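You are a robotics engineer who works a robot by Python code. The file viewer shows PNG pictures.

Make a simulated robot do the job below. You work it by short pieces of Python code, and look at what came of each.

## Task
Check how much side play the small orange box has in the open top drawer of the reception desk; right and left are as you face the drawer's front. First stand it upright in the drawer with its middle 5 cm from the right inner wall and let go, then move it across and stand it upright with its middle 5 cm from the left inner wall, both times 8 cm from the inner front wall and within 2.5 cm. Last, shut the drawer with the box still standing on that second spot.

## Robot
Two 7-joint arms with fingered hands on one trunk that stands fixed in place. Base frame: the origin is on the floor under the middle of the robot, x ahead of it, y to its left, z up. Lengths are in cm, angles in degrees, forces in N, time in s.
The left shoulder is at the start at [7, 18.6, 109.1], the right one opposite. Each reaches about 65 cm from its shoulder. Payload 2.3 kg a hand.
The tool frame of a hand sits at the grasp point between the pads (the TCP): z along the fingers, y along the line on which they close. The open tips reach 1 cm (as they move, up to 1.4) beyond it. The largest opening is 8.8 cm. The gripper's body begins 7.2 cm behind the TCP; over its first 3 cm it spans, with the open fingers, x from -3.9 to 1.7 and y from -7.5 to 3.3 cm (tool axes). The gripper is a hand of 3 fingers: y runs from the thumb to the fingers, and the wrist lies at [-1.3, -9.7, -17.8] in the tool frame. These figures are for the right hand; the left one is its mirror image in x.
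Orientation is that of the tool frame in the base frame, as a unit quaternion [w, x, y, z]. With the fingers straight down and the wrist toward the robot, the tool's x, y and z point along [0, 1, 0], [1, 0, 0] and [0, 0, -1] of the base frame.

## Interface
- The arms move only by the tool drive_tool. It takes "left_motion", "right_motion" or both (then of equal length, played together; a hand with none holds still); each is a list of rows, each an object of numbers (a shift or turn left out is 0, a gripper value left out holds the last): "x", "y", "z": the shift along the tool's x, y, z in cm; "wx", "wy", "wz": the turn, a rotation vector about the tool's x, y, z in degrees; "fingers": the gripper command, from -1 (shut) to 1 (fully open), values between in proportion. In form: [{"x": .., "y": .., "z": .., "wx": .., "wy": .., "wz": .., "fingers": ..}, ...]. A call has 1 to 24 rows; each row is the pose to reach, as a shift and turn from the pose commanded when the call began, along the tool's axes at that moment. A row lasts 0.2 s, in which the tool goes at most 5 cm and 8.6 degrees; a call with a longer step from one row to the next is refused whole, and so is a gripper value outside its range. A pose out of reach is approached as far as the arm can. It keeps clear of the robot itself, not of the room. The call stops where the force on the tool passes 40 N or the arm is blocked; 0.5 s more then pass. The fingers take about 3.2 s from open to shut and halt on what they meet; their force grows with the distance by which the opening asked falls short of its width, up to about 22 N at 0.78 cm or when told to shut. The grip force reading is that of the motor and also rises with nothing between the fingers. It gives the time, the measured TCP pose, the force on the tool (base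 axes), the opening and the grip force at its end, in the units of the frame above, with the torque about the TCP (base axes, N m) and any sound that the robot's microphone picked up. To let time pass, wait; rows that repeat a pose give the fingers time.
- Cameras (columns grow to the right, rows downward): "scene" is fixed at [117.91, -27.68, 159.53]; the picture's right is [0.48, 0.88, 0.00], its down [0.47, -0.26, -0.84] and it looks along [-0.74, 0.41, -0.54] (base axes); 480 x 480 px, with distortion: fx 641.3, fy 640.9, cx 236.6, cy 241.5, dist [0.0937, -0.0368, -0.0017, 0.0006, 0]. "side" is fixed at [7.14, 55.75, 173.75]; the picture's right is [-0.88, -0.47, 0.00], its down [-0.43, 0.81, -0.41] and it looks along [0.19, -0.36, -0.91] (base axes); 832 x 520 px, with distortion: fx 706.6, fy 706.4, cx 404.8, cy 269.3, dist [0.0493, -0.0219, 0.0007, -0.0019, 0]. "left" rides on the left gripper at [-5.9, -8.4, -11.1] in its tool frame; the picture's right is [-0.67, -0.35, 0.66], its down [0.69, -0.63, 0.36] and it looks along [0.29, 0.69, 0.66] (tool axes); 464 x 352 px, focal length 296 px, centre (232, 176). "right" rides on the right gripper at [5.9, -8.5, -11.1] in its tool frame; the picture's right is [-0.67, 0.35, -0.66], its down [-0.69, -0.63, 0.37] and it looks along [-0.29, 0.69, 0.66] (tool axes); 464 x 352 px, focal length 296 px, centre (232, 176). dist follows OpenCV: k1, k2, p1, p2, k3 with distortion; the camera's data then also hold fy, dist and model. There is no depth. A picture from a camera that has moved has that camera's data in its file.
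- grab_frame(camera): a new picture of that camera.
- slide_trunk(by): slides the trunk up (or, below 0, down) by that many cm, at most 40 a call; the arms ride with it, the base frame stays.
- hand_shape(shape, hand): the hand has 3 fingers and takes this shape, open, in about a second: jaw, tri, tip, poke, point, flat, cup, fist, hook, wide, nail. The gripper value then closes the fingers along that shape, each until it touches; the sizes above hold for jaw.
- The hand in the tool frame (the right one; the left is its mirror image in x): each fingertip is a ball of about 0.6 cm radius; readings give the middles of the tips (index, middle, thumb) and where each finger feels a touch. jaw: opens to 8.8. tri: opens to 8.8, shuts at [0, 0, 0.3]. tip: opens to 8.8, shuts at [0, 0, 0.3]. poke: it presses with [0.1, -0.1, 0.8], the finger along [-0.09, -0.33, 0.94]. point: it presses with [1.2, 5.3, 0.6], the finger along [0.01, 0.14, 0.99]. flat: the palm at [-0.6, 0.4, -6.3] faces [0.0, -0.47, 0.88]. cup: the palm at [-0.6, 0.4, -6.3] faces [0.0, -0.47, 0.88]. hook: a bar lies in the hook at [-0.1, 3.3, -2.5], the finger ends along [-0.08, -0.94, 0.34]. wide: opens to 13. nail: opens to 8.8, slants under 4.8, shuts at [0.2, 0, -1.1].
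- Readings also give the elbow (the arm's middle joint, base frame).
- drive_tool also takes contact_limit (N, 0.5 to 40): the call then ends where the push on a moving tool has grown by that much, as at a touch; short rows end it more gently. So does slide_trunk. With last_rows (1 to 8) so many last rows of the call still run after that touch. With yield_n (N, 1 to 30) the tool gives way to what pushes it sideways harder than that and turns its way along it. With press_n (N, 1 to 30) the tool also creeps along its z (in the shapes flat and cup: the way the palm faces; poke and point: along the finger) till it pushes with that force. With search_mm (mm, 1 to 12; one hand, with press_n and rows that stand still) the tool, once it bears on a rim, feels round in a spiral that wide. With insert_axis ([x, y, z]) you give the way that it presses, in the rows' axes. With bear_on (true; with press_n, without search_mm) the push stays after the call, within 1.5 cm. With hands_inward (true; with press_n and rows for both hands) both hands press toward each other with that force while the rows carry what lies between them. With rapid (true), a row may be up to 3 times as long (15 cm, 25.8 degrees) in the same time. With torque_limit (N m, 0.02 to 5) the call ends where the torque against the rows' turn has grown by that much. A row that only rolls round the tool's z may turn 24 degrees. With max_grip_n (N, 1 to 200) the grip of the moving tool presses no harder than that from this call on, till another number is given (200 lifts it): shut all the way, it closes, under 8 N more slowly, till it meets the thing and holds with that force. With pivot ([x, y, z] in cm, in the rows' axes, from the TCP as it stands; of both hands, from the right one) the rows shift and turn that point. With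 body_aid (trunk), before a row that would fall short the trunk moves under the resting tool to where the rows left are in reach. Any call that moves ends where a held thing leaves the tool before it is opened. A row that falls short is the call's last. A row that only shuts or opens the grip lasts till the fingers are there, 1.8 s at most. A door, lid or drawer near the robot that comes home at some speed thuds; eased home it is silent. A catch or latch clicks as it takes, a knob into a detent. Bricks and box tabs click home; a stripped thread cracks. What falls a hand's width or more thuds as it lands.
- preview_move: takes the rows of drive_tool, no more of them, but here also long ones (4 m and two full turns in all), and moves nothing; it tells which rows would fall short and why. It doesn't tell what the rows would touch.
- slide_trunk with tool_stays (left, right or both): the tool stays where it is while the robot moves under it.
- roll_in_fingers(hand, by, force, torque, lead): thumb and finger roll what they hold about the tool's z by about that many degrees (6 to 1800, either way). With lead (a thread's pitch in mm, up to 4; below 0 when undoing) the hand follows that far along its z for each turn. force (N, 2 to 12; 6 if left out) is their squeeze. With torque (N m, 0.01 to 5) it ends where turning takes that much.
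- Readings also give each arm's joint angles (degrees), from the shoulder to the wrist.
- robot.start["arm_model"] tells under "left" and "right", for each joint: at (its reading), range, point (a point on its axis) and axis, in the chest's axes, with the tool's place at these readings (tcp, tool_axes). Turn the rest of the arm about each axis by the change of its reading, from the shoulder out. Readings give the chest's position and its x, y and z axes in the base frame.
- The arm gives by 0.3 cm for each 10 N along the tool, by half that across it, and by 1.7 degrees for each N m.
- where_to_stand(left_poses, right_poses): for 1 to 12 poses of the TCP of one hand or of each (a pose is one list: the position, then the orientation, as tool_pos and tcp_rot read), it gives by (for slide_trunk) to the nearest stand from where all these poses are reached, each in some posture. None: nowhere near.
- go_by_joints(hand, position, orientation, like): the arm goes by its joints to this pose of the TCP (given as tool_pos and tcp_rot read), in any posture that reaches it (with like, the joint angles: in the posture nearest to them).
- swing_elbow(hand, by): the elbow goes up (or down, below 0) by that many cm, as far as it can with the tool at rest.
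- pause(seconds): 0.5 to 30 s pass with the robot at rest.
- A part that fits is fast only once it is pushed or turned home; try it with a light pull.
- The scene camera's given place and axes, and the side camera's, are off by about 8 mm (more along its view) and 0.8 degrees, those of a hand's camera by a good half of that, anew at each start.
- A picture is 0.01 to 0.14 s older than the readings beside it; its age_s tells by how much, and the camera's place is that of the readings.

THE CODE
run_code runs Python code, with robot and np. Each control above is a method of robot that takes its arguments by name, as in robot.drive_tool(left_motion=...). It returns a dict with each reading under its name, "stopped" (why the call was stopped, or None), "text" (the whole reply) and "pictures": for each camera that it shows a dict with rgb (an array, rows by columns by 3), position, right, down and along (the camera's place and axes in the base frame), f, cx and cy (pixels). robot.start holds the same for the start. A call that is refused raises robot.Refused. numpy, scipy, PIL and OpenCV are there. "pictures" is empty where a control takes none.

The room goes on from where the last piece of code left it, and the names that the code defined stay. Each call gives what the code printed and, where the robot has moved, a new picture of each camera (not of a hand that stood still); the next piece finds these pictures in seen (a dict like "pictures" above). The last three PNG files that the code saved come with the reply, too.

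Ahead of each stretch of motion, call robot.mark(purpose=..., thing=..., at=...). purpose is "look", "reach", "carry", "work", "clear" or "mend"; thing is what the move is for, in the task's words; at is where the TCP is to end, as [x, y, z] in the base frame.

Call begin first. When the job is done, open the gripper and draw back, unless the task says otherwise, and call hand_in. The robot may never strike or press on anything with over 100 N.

Request:
begin()

```text
The code runs in /workdir/runs/start0.
clock: 0.0
left_tool_pos: [15.23, 17.4, 74.51]
left_tcp_rot: [-0.217, 0.658, 0.683, -0.232]
left_wrist_force: [0.5, 0.8, -1.1]
left_wrist_torque: [-0.04, 0.04, 0.05]
left_finger_gap: 8.78
left_finger_force: 0.0
left_shape: jaw
left_fingertips: [[-0.47, 4.9, 0.22], [0.91, 5.04, 0.3], [0.0, -4.97, 0.07]]
left_touch: [[-1.19, 2.33, -5.73], -, -]
left_joint angles: [103.3, 2.4, -0.1, 143.9, 0.1, 40.7, -0.1]
left_elbow: [29.59, 19.25, 112.01]
right_tool_pos: [15.33, -17.29, 74.62]
right_tcp_rot: [-0.231, 0.683, 0.658, -0.218]
right_wrist_force: [-0.9, -0.9, -0.3]
right_wrist_torque: [0.0, 0.0, 0.0]
right_finger_gap: 8.76
right_finger_force: 0.0
right_shape: jaw
right_fingertips: [[0.46, 4.88, 0.21], [-0.95, 5.02, 0.36], [-0.01, -5.01, 0.06]]
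right_joint angles: [103.3, 2.4, -0.1, 143.8, 0.0, 40.7, -0.1]
right_elbow: [29.66, -19.7, 112.32]
trunk travel left (down, up): [-64.9, 19.1]
chest position: [0.5, 0.16, 109.08]
chest axes: [[1.0, -0.0002, -0.0042], [0.0002, 1.0, -0.0007], [0.0042, 0.0007, 1.0]]
at 0 s; pictures: scene, right, left, side
```

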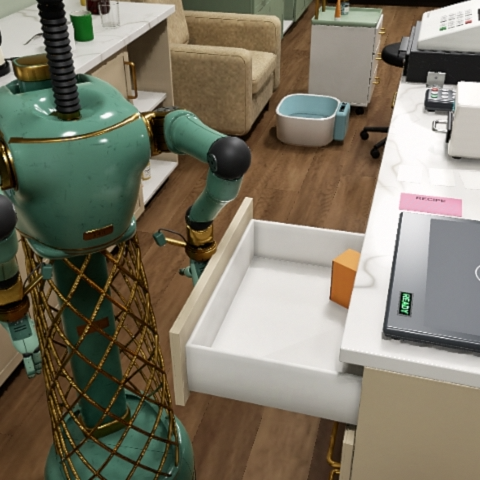

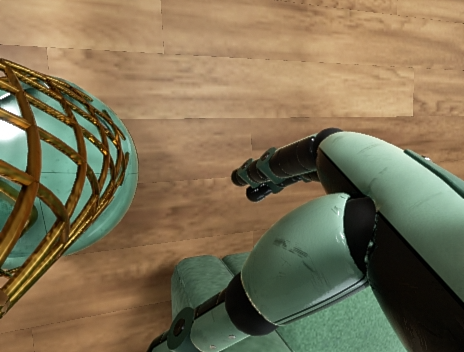

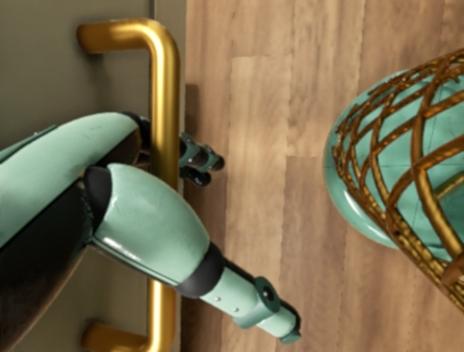

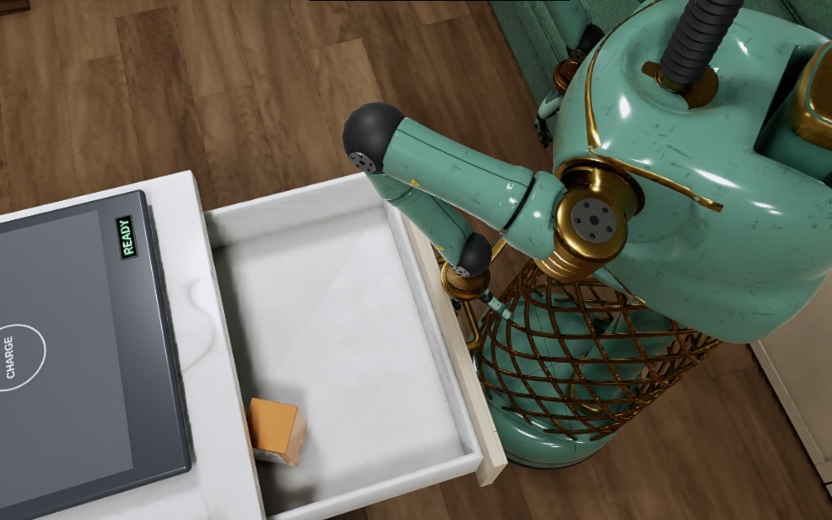

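```python
import numpy as np, cv2, os
from PIL import Image
print(robot.start.keys())
P=robot.start['pictures']
for k,v in P.items():
    print(k,{a:b for a,b in v.items() if a!='rgb'})
    Image.fromarray(v['rgb']).save(f'{k}0.png')
print(robot.start['arm_model'])
def crop(img,box,s,name):
    im=Image.fromarray(img).crop(box); im=im.resize((im.width*s,im.height*s),Image.BICUBIC); im.save(name)
crop(P['scene']['rgb'],(140,170,400,440),4,'a.png')
crop(P['side']['rgb'],(180,150,540,520),3,'b.png')
print(os.getcwd())
```

```text
dict_keys(['stopped', 'text', 'clock', 'left_tool_pos', 'left_tcp_rot', 'left_wrist_force', 'left_wrist_torque', 'left_finger_gap', 'left_finger_force', 'left_shape', 'left_fingertips', 'left_touch', 'left_joint angles', 'left_elbow', 'right_tool_pos', 'right_tcp_rot', 'right_wrist_force', 'right_wrist_torque', 'right_finger_gap', 'right_finger_force', 'right_shape', 'right_fingertips', 'right_joint angles', 'right_elbow', 'trunk travel left (down, up)', 'chest position', 'chest axes', 'pictures', 'arm_model'])
scene {'position': array([117.91, -27.68, 159.53]), 'right': array([0.4837, 0.8752, 0.    ]), 'down': array([ 0.473 , -0.2614, -0.8414]), 'along': array([-0.7364,  0.407 , -0.5405]), 'f': 641.3, 'cx': 236.6, 'cy': 241.5, 'fy': 640.9, 'dist': array([ 0.0937, -0.0368, -0.0017,  0.0006,  0.    ]), 'model': 'radial', 'age_s': 0.103}
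right {'position': array([ 15.55, -11.54,  88.63]), 'right': array([ 0.6457, -0.6986,  0.3083]), 'down': array([-0.7496, -0.6569,  0.0812]), 'along': array([ 0.1458, -0.2835, -0.9479]), 'f': 296.0, 'cx': 232.0, 'cy': 176.0, 'age_s': 0.041}
left {'position': array([15.42, 11.79, 88.55]), 'right': array([-0.6458, -0.6983, -0.3086]), 'down': array([-0.7499,  0.6563,  0.0839]), 'along': array([ 0.144 ,  0.2855, -0.9475]), 'f': 296.0, 'cx': 232.0, 'cy': 176.0, 'age_s': 0.022}
side {'position': array([  7.14,  55.75, 173.75]), 'right': array([-0.8838, -0.4679,  0.    ]), 'down': array([-0.4262,  0.805 , -0.4128]), 'along': array([ 0.1932, -0.3648, -0.9108]), 'f': 706.6, 'cx': 404.8, 'cy': 269.3, 'fy': 706.4, 'dist': array([ 0.0493, -0.0219,  0.0007, -0.0019,  0.    ]), 'model': 'radial', 'age_s': 0.111}
{'left': {'at': [103.3, 2.36, -0.1, 143.87, 0.05, 40.69, -0.11], 'range': [[-66.0, 170.0], [-23.0, 147.0], [-147.0, 147.0], [2.0, 144.0], [-164.0, 164.0], [-115.0, 115.0], [-172.0, 172.0]], 'point': [[6.54, 13.15, 0.01], [6.54, 18.52, 0.01], [13.21, 18.8, 1.62], [29.3, 19.46, 3.13], [26.69, 19.31, -3.52], [17.4, 18.85, -14.46], [17.44, 18.82, -19.96]], 'axis': [[0.0, -1.0, -0.0007], [-0.2341, -0.0007, 0.9722], [-0.9714, -0.041, -0.2339], [-0.0404, 0.9992, -0.0073], [0.6465, 0.0317, 0.7622], [0.0411, -0.9991, 0.0068], [-0.0064, 0.0065, 1.0]], 'slides': [False, False, False, False, False, False, False], 'tcp': [14.62, 17.34, -34.5], 'tool_axes': [[-0.0391, 0.9992, -0.0067], [0.8019, 0.0274, -0.5969], [-0.5962, -0.0288, -0.8023]]}, 'right': {'at': [103.31, 2.36, -0.09, 143.84, 0.05, 40.71, -0.1], 'range': [[-66.0, 170.0], [-23.0, 147.0], [-147.0, 147.0], [2.0, 144.0], [-164.0, 164.0], [-115.0, 115.0], [-172.0, 172.0]], 'point': [[6.54, -13.29, -0.01], [6.54, -18.67, -0.01], [13.21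, -18.95, 1.59], [29.3, -19.61, 3.1], [26.69, -19.45, -3.54], [17.41, -18.98, -14.49], [17.46, -18.94, -19.99]], 'axis': [[0.0, -1.0, -0.0007], [0.2343, 0.0007, -0.9722], [0.9713, -0.0413, 0.2341], [0.0404, 0.9991, 0.0087], [-0.6461, 0.0328, -0.7626], [-0.041, -0.9991, -0.0082], [0.0074, 0.0079, -0.9999]], 'slides': [False, False, False, False, False, False, False], 'tcp': [14.65, -17.44, -34.53], 'tool_axes': [[0.0392, 0.9992, 0.0082], [0.8024, -0.0266, -0.5961], [-0.5954, 0.0299, -0.8028]]}}
/workdir/runs/start0
at 0 s; pictures: side0.png, a.png, b.png
```

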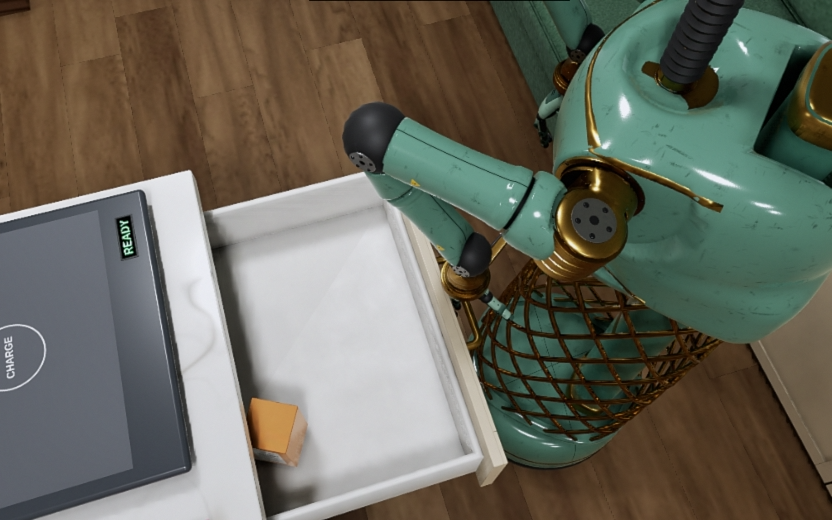

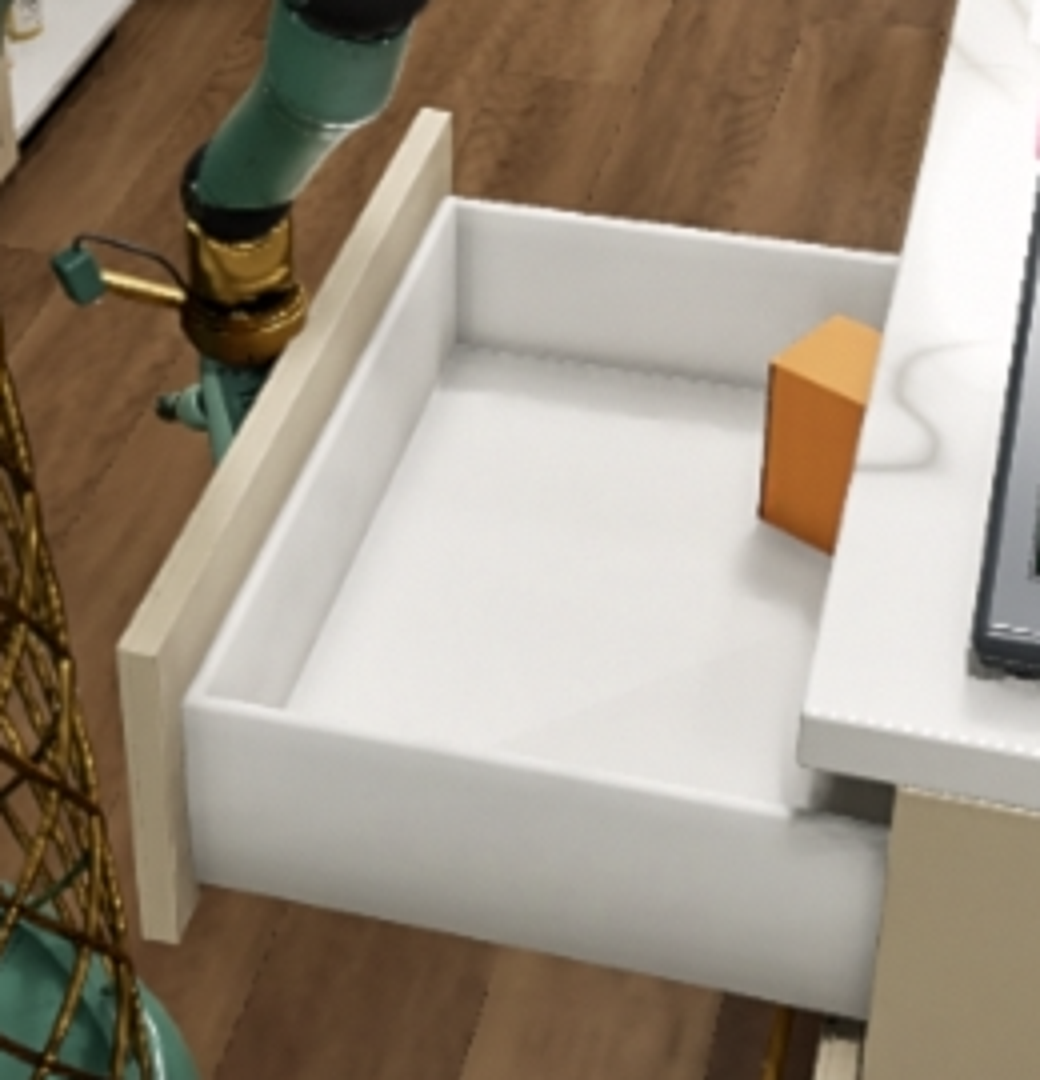

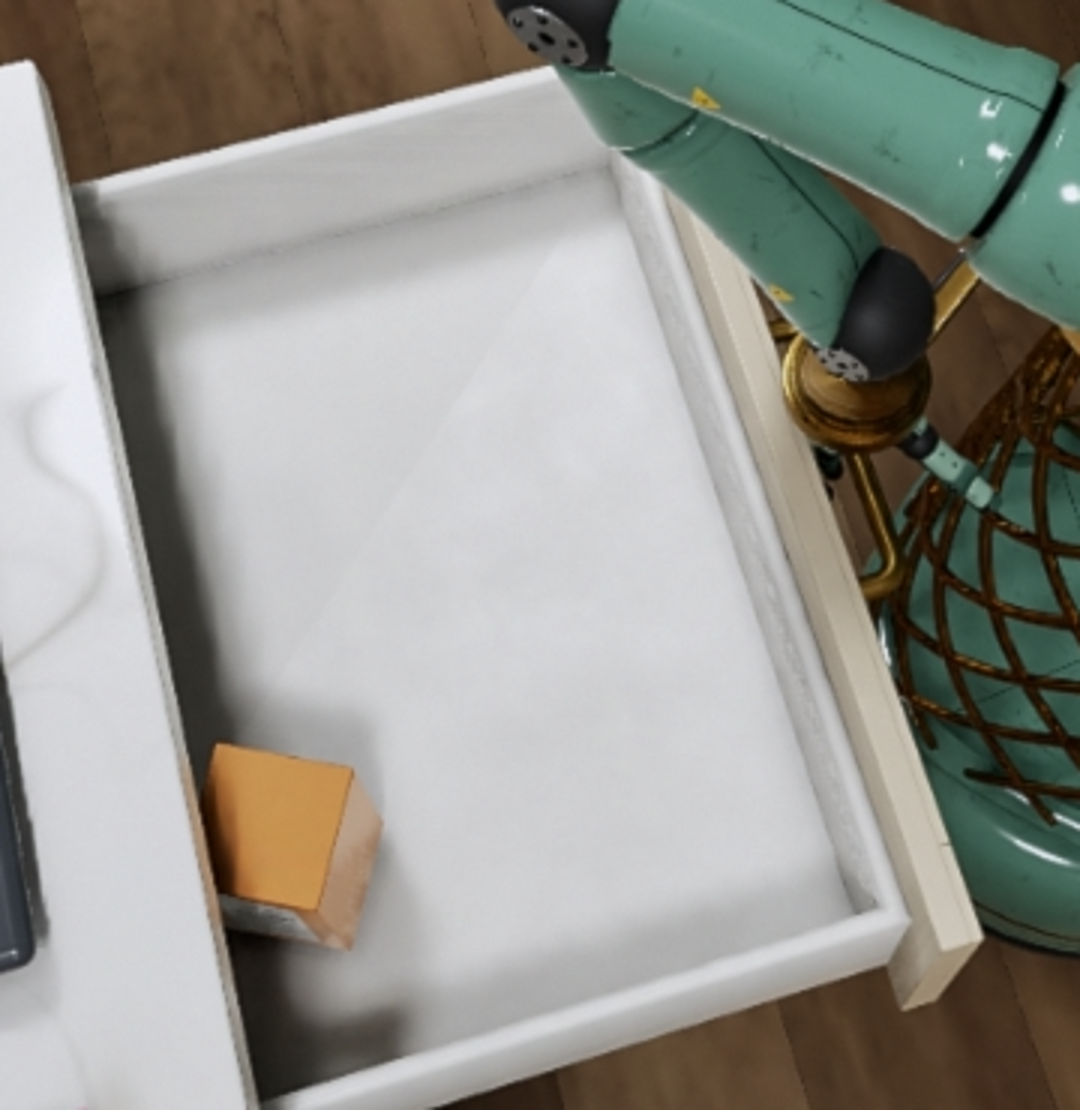

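```python
from PIL import ImageDraw
def ray(cam,u,v):
    K=np.array([[cam['f'],0,cam['cx']],[0,cam.get('fy',cam['f']),cam['cy']],[0,0,1]])
    d=cam.get('dist',None)
    p=cv2.undistortPoints(np.array([[[u,v]]],float),K,np.array(d,float) if d is not None else None)[0,0]
    r=p[0]*np.array(cam['right'])+p[1]*np.array(cam['down'])+np.array(cam['along'])
    return np.array(cam['position'],float), r/np.linalg.norm(r)
def proj(cam,X):
    X=np.atleast_2d(np.array(X,float))-np.array(cam['position'])
    R=np.array([cam['right'],cam['down'],cam['along']])
    Xc=X@R.T
    K=np.array([[cam['f'],0,cam['cx']],[0,cam.get('fy',cam['f']),cam['cy']],[0,0,1]])
    d=cam.get('dist',np.zeros(5))
    return cv2.projectPoints(Xc,np.zeros(3),np.zeros(3),K,np.array(d,float))[0][:,0]
def tri(*obs):
    A=np.zeros((3,3));b=np.zeros(3);rs=[]
    for cam,u,v in obs:
        o,r=ray(cam,u,v);M=np.eye(3)-np.outer(r,r);A+=M;b+=M@o;rs.append((o,M))
    X=np.linalg.solve(A,b)
    return X,[float(np.linalg.norm(M@(X-o))) for o,M in rs]
def onz(cam,u,v,z):
    o,r=ray(cam,u,v);return o+r*(z-o[2])/r[2]
def gcrop(img,box,s,name,step=10):
    im=Image.fromarray(img).crop(box); im=im.resize((im.width*s,im.height*s),Image.BICUBIC)
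    d=ImageDraw.Draw(im)
    for u in range((box[0]//step+1)*step,box[2],step):
        x=(u-box[0]+.5)*s; d.line([(x,0),(x,8)],fill=(255,0,0)); d.text((x+2,8),str(u),fill=(255,0,0))
        for v in range((box[1]//step+1)*step,box[3],step):
            y=(v-box[1]+.5)*s; d.point([(x,y),(x+1,y),(x-1,y),(x,y+1),(x,y-1)],fill=(255,0,0))
    for v in range((box[1]//step+1)*step,box[3],step):
        y=(v-box[1]+.5)*s; d.line([(0,y),(8,y)],fill=(255,0,0)); d.text((10,y),str(v),fill=(255,0,0))
    im.save(name)
sc,sd=P['scene'],P['side']
def A(x,y): return (sc,140+x/4-.5,170+y/4-.5)
def B(x,y): return (sd,180+x/3-.5,150+y/3-.5)
for n,a,b in [('front top left outer',(422,109),(982,938)),('front top left inner',(450,113),(942,951)),
  ('wall top left inner',(457,204),(884,908)),('floor left',(458,343),(853,912)),
  ('box top A',(771,361),(353,768)),('box top B',(839,315),(318,910)),('box bot A',(759,516),(383,822)),
  ('desk corner top',(803,712),(31,60)),]:
    print(n,*tri(A(*a),B(*b)))
gcrop(sd['rgb'],(230,380,330,480),10,'a.png')
gcrop(sc['rgb'],(310,230,390,320),11,'b.png')
```

```text
front top left outer [ 3.03115475 37.84225853 87.10524848] [0.19633210072038623, 0.19633210072038787]
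front top left inner [ 4.22552584 39.04288803 87.0905316 ] [0.19826857023012073, 0.19826857023013372]
wall top left inner [ 7.02506161 37.83762765 82.73411232] [0.30662801641893495, 0.3066280164189223]
floor left [ 8.29830552 37.08607118 73.98521373] [0.5057535345637327, 0.5057535345637281]
box top A [29.82545564 43.40786356 83.38178434] [0.466880701140902, 0.46688070114090036]
box top B [28.00174366 49.17584769 83.3710717 ] [0.49462550118250254, 0.494625501182484]
box bot A [29.81312397 43.54207268 73.07725768] [0.5305489403499324, 0.5305489403499571]
desk corner top [58.40478769 23.27301801 90.31741125] [0.5835718622862492, 0.5835718622862395]
at 0 s; pictures: a.png, b.png
```

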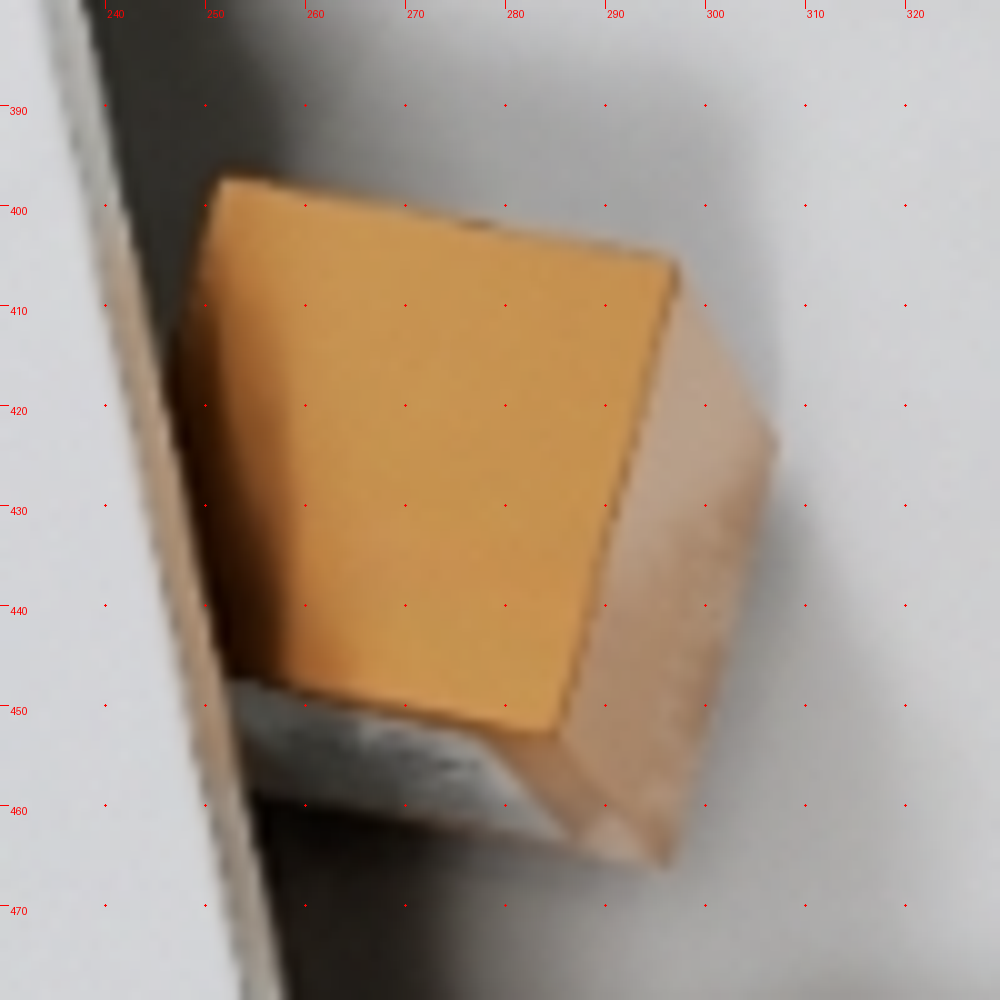

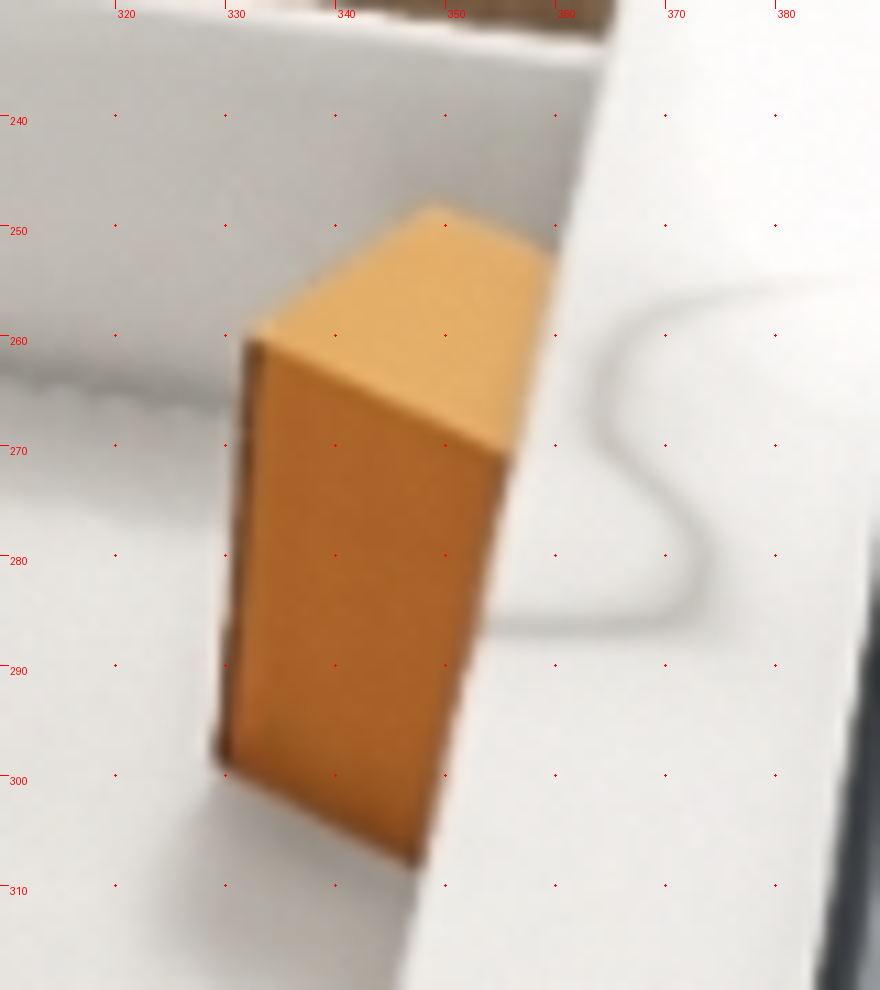

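```python
gcrop(sc['rgb'],(215,185,305,275),11,'a.png')
gcrop(sc['rgb'],(160,310,260,415),10,'b.png')
gcrop(sd['rgb'],(430,410,520,500),11,'c.png')
```

```text
at 0 s; pictures: a.png, b.png, c.png
```

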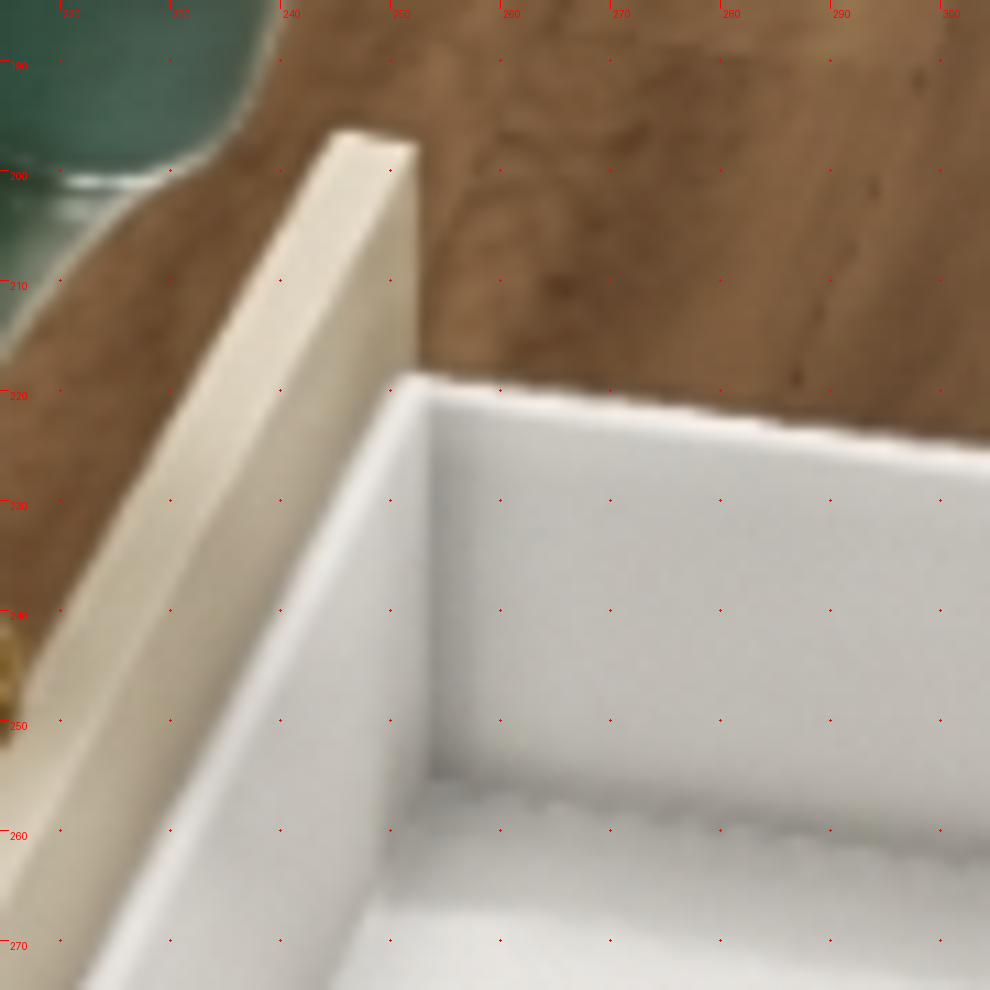

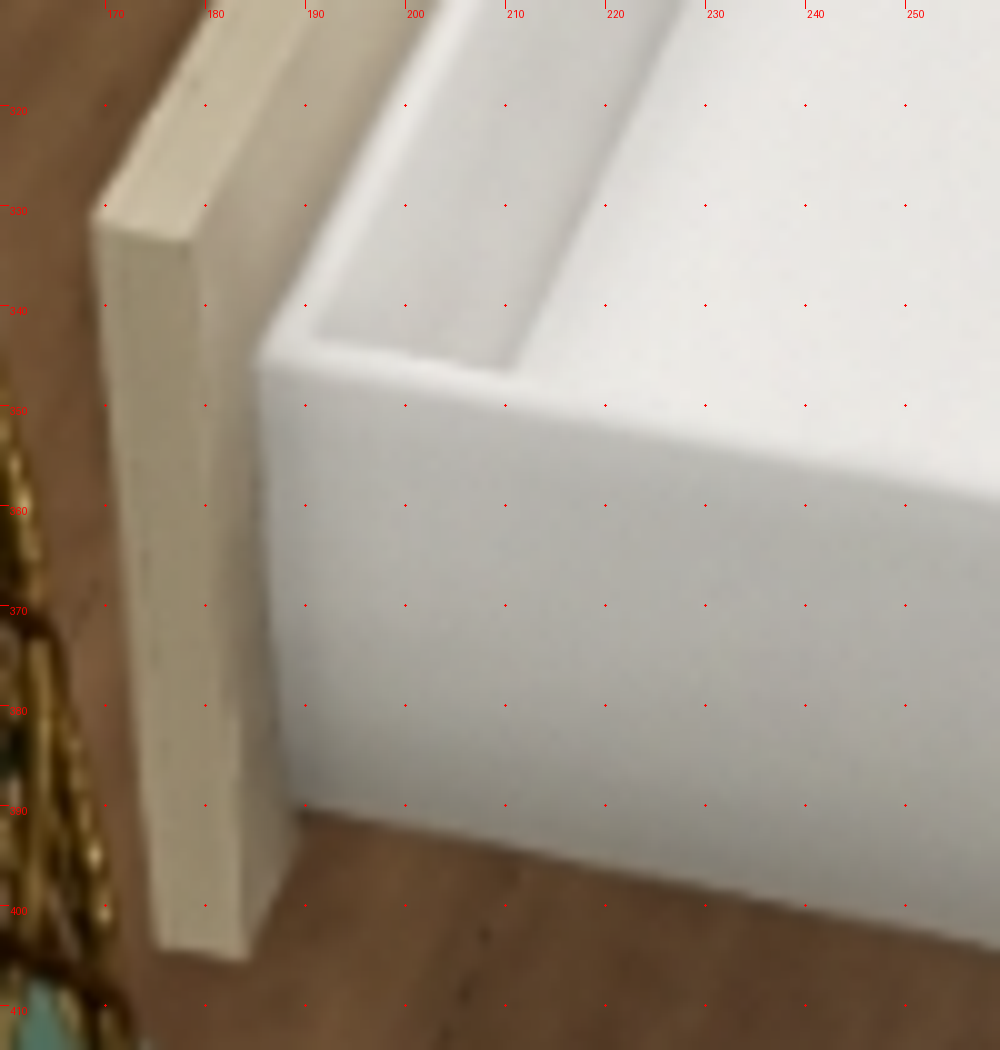

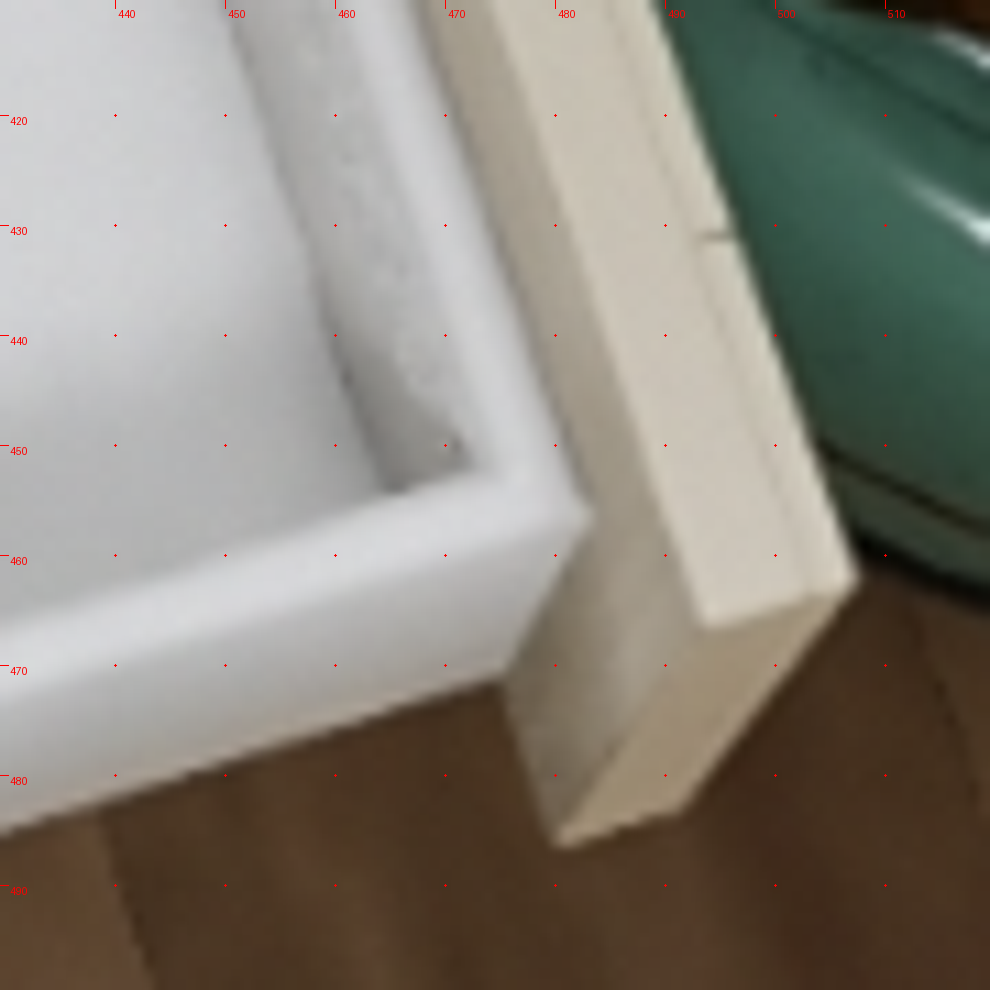

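```python
gcrop(sd['rgb'],(170,160,420,270),5,'a.png')
gcrop(sd['rgb'],(410,220,530,370),8,'b.png')
gcrop(sc['rgb'],(310,330,400,480),7,'c.png')
```

```text
at 0 s; pictures: a.png, b.png, c.png
```

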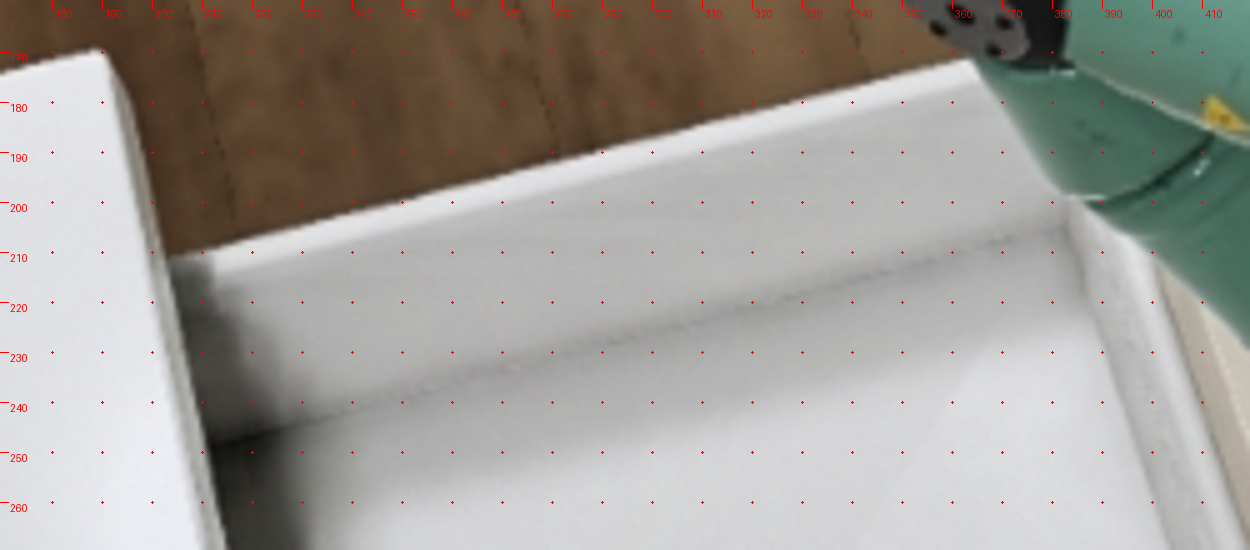

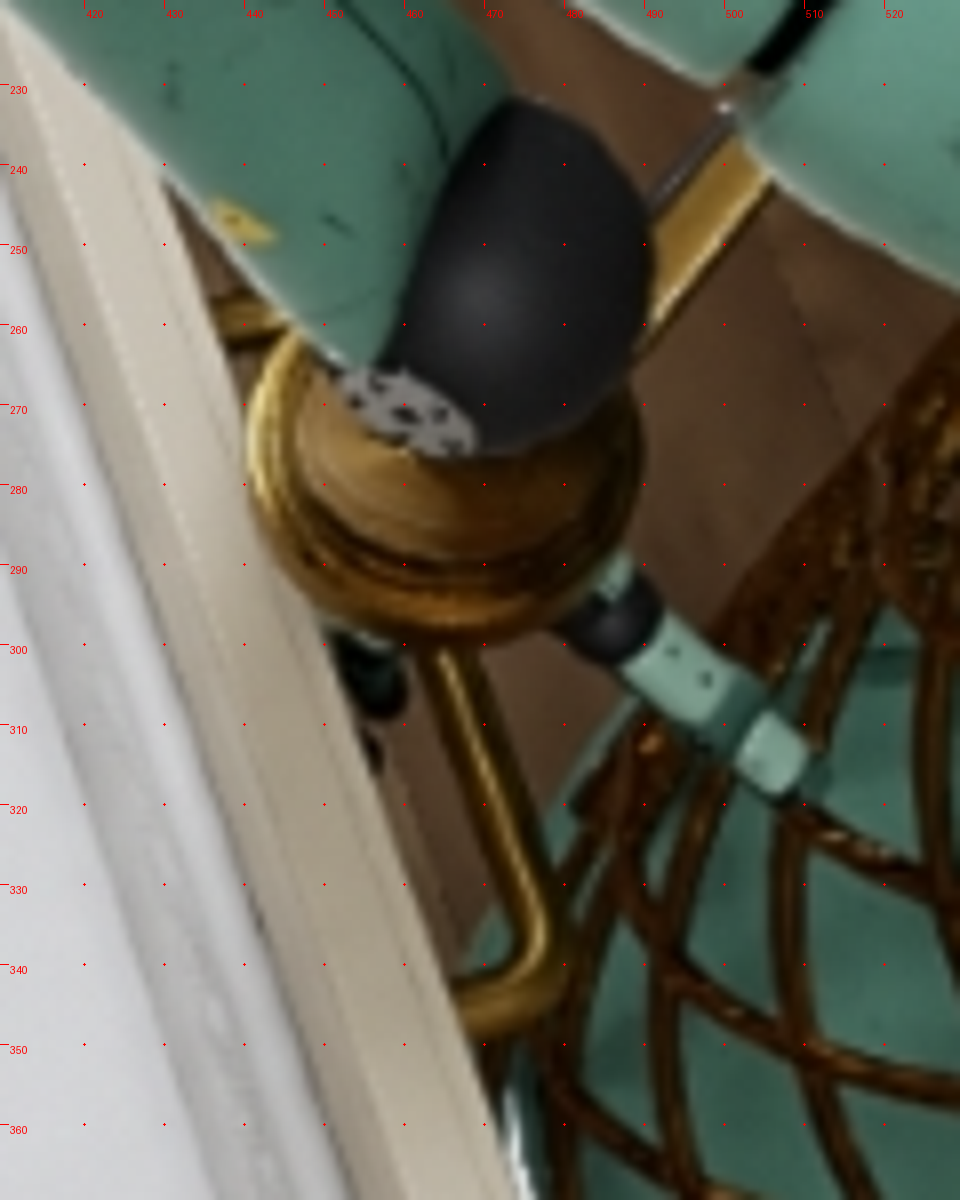

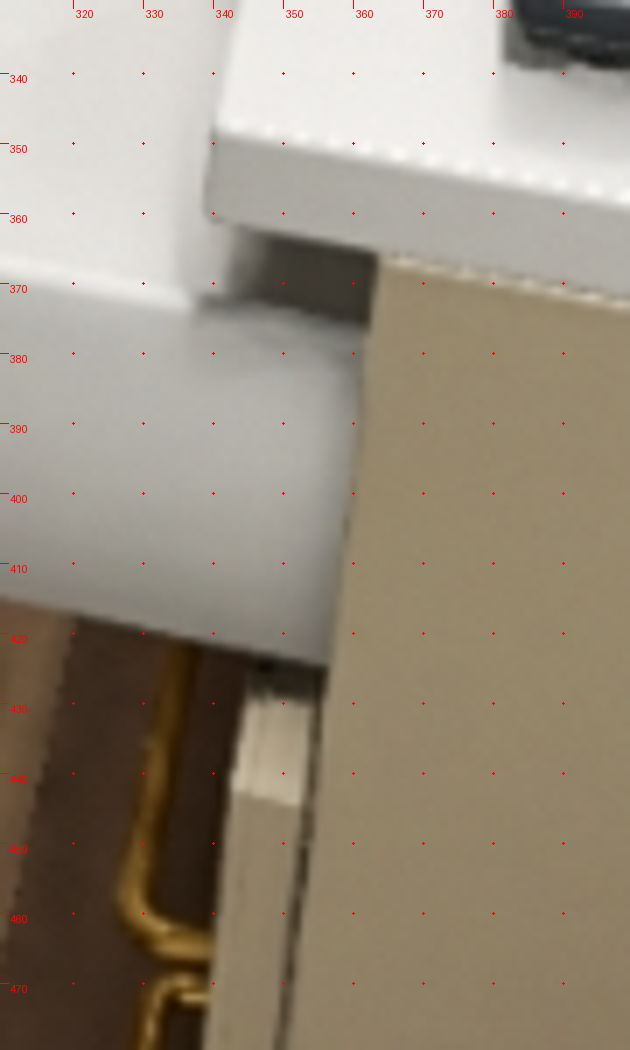

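```python
from scipy.spatial.transform import Rotation as Rot
def Rq(q): return Rot.from_quat([q[1],q[2],q[3],q[0]]).as_matrix()
def qR(R):
    q=Rot.from_matrix(R).as_quat(); return [q[3],q[0],q[1],q[2]]
S=robot.start
RL=Rq(S['left_tcp_rot']);pL=np.array(S['left_tool_pos'])
tips=[pL+RL@np.array(t) for t in S['left_fingertips']]
touch=pL+RL@np.array(S['left_touch'][0])
print(RL,tips,touch)
C=np.array(S['chest position']);CA=np.array(S['chest axes']).T
J={h:[C+CA@np.array(p) for p in S['arm_model'][h]['point']] for h in ['left','right']}
print(np.round(J['left'],2))
RR=Rq(S['right_tcp_rot']);pR=np.array(S['right_tool_pos'])
tipsR=[pR+RR@np.array(t) for t in S['right_fingertips']]
def overlay(cam,pts,box,s,name,lines=[]):
    im=Image.fromarray(cam['rgb']).crop(box); im=im.resize((im.width*s,im.height*s),Image.BICUBIC)
    d=ImageDraw.Draw(im)
    f=lambda p:((p[0]-box[0]+.5)*s,(p[1]-box[1]+.5)*s)
    if len(pts):
      for i,p in enumerate(proj(cam,pts)):
        x,y=f(p); d.ellipse([x-3,y-3,x+3,y+3],outline=(255,0,0)); d.text((x+4,y),str(i),fill=(255,255,0))
    for a,b in lines:
        X=np.linspace(a,b,40); X=X[(X-cam['position'])@cam['along']>1]
        if len(X)>1: d.line([f(p) for p in proj(cam,X)],fill=(255,0,0))
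    im.save(name)
lc=P['left']
overlay(lc,tips+[touch],(0,0,464,352),3,'a.png')
allp=tips+J['left']+[P['left']['position']]+tipsR+J['right']+[P['right']['position']]
overlay(sd,allp,(320,0,680,360),3,'b.png')
overlay(sc,allp,(0,90,280,400),4,'c.png')
```

```text
[[-0.04024527  0.79784799 -0.60151385]
 [ 0.99915031  0.0267802  -0.03132853]
 [-0.00888675 -0.60226357 -0.79824784]] [array([19.02603737, 17.05473005, 71.38747075]), array([19.03407651, 18.43480042, 71.22703031]), array([11.22258953, 17.26470942, 77.4473726 ])] [20.58355202 16.45292149 77.69126124]
[[  7.04  13.31 109.05]
 [  7.04  18.68 109.05]
 [ 13.72  18.96 110.63]
 [ 29.82  19.62 112.07]
 [ 27.18  19.46 105.43]
 [ 17.84  19.    94.53]
 [ 17.86  18.96  89.03]]
at 0 s; pictures: a.png, b.png, c.png
```

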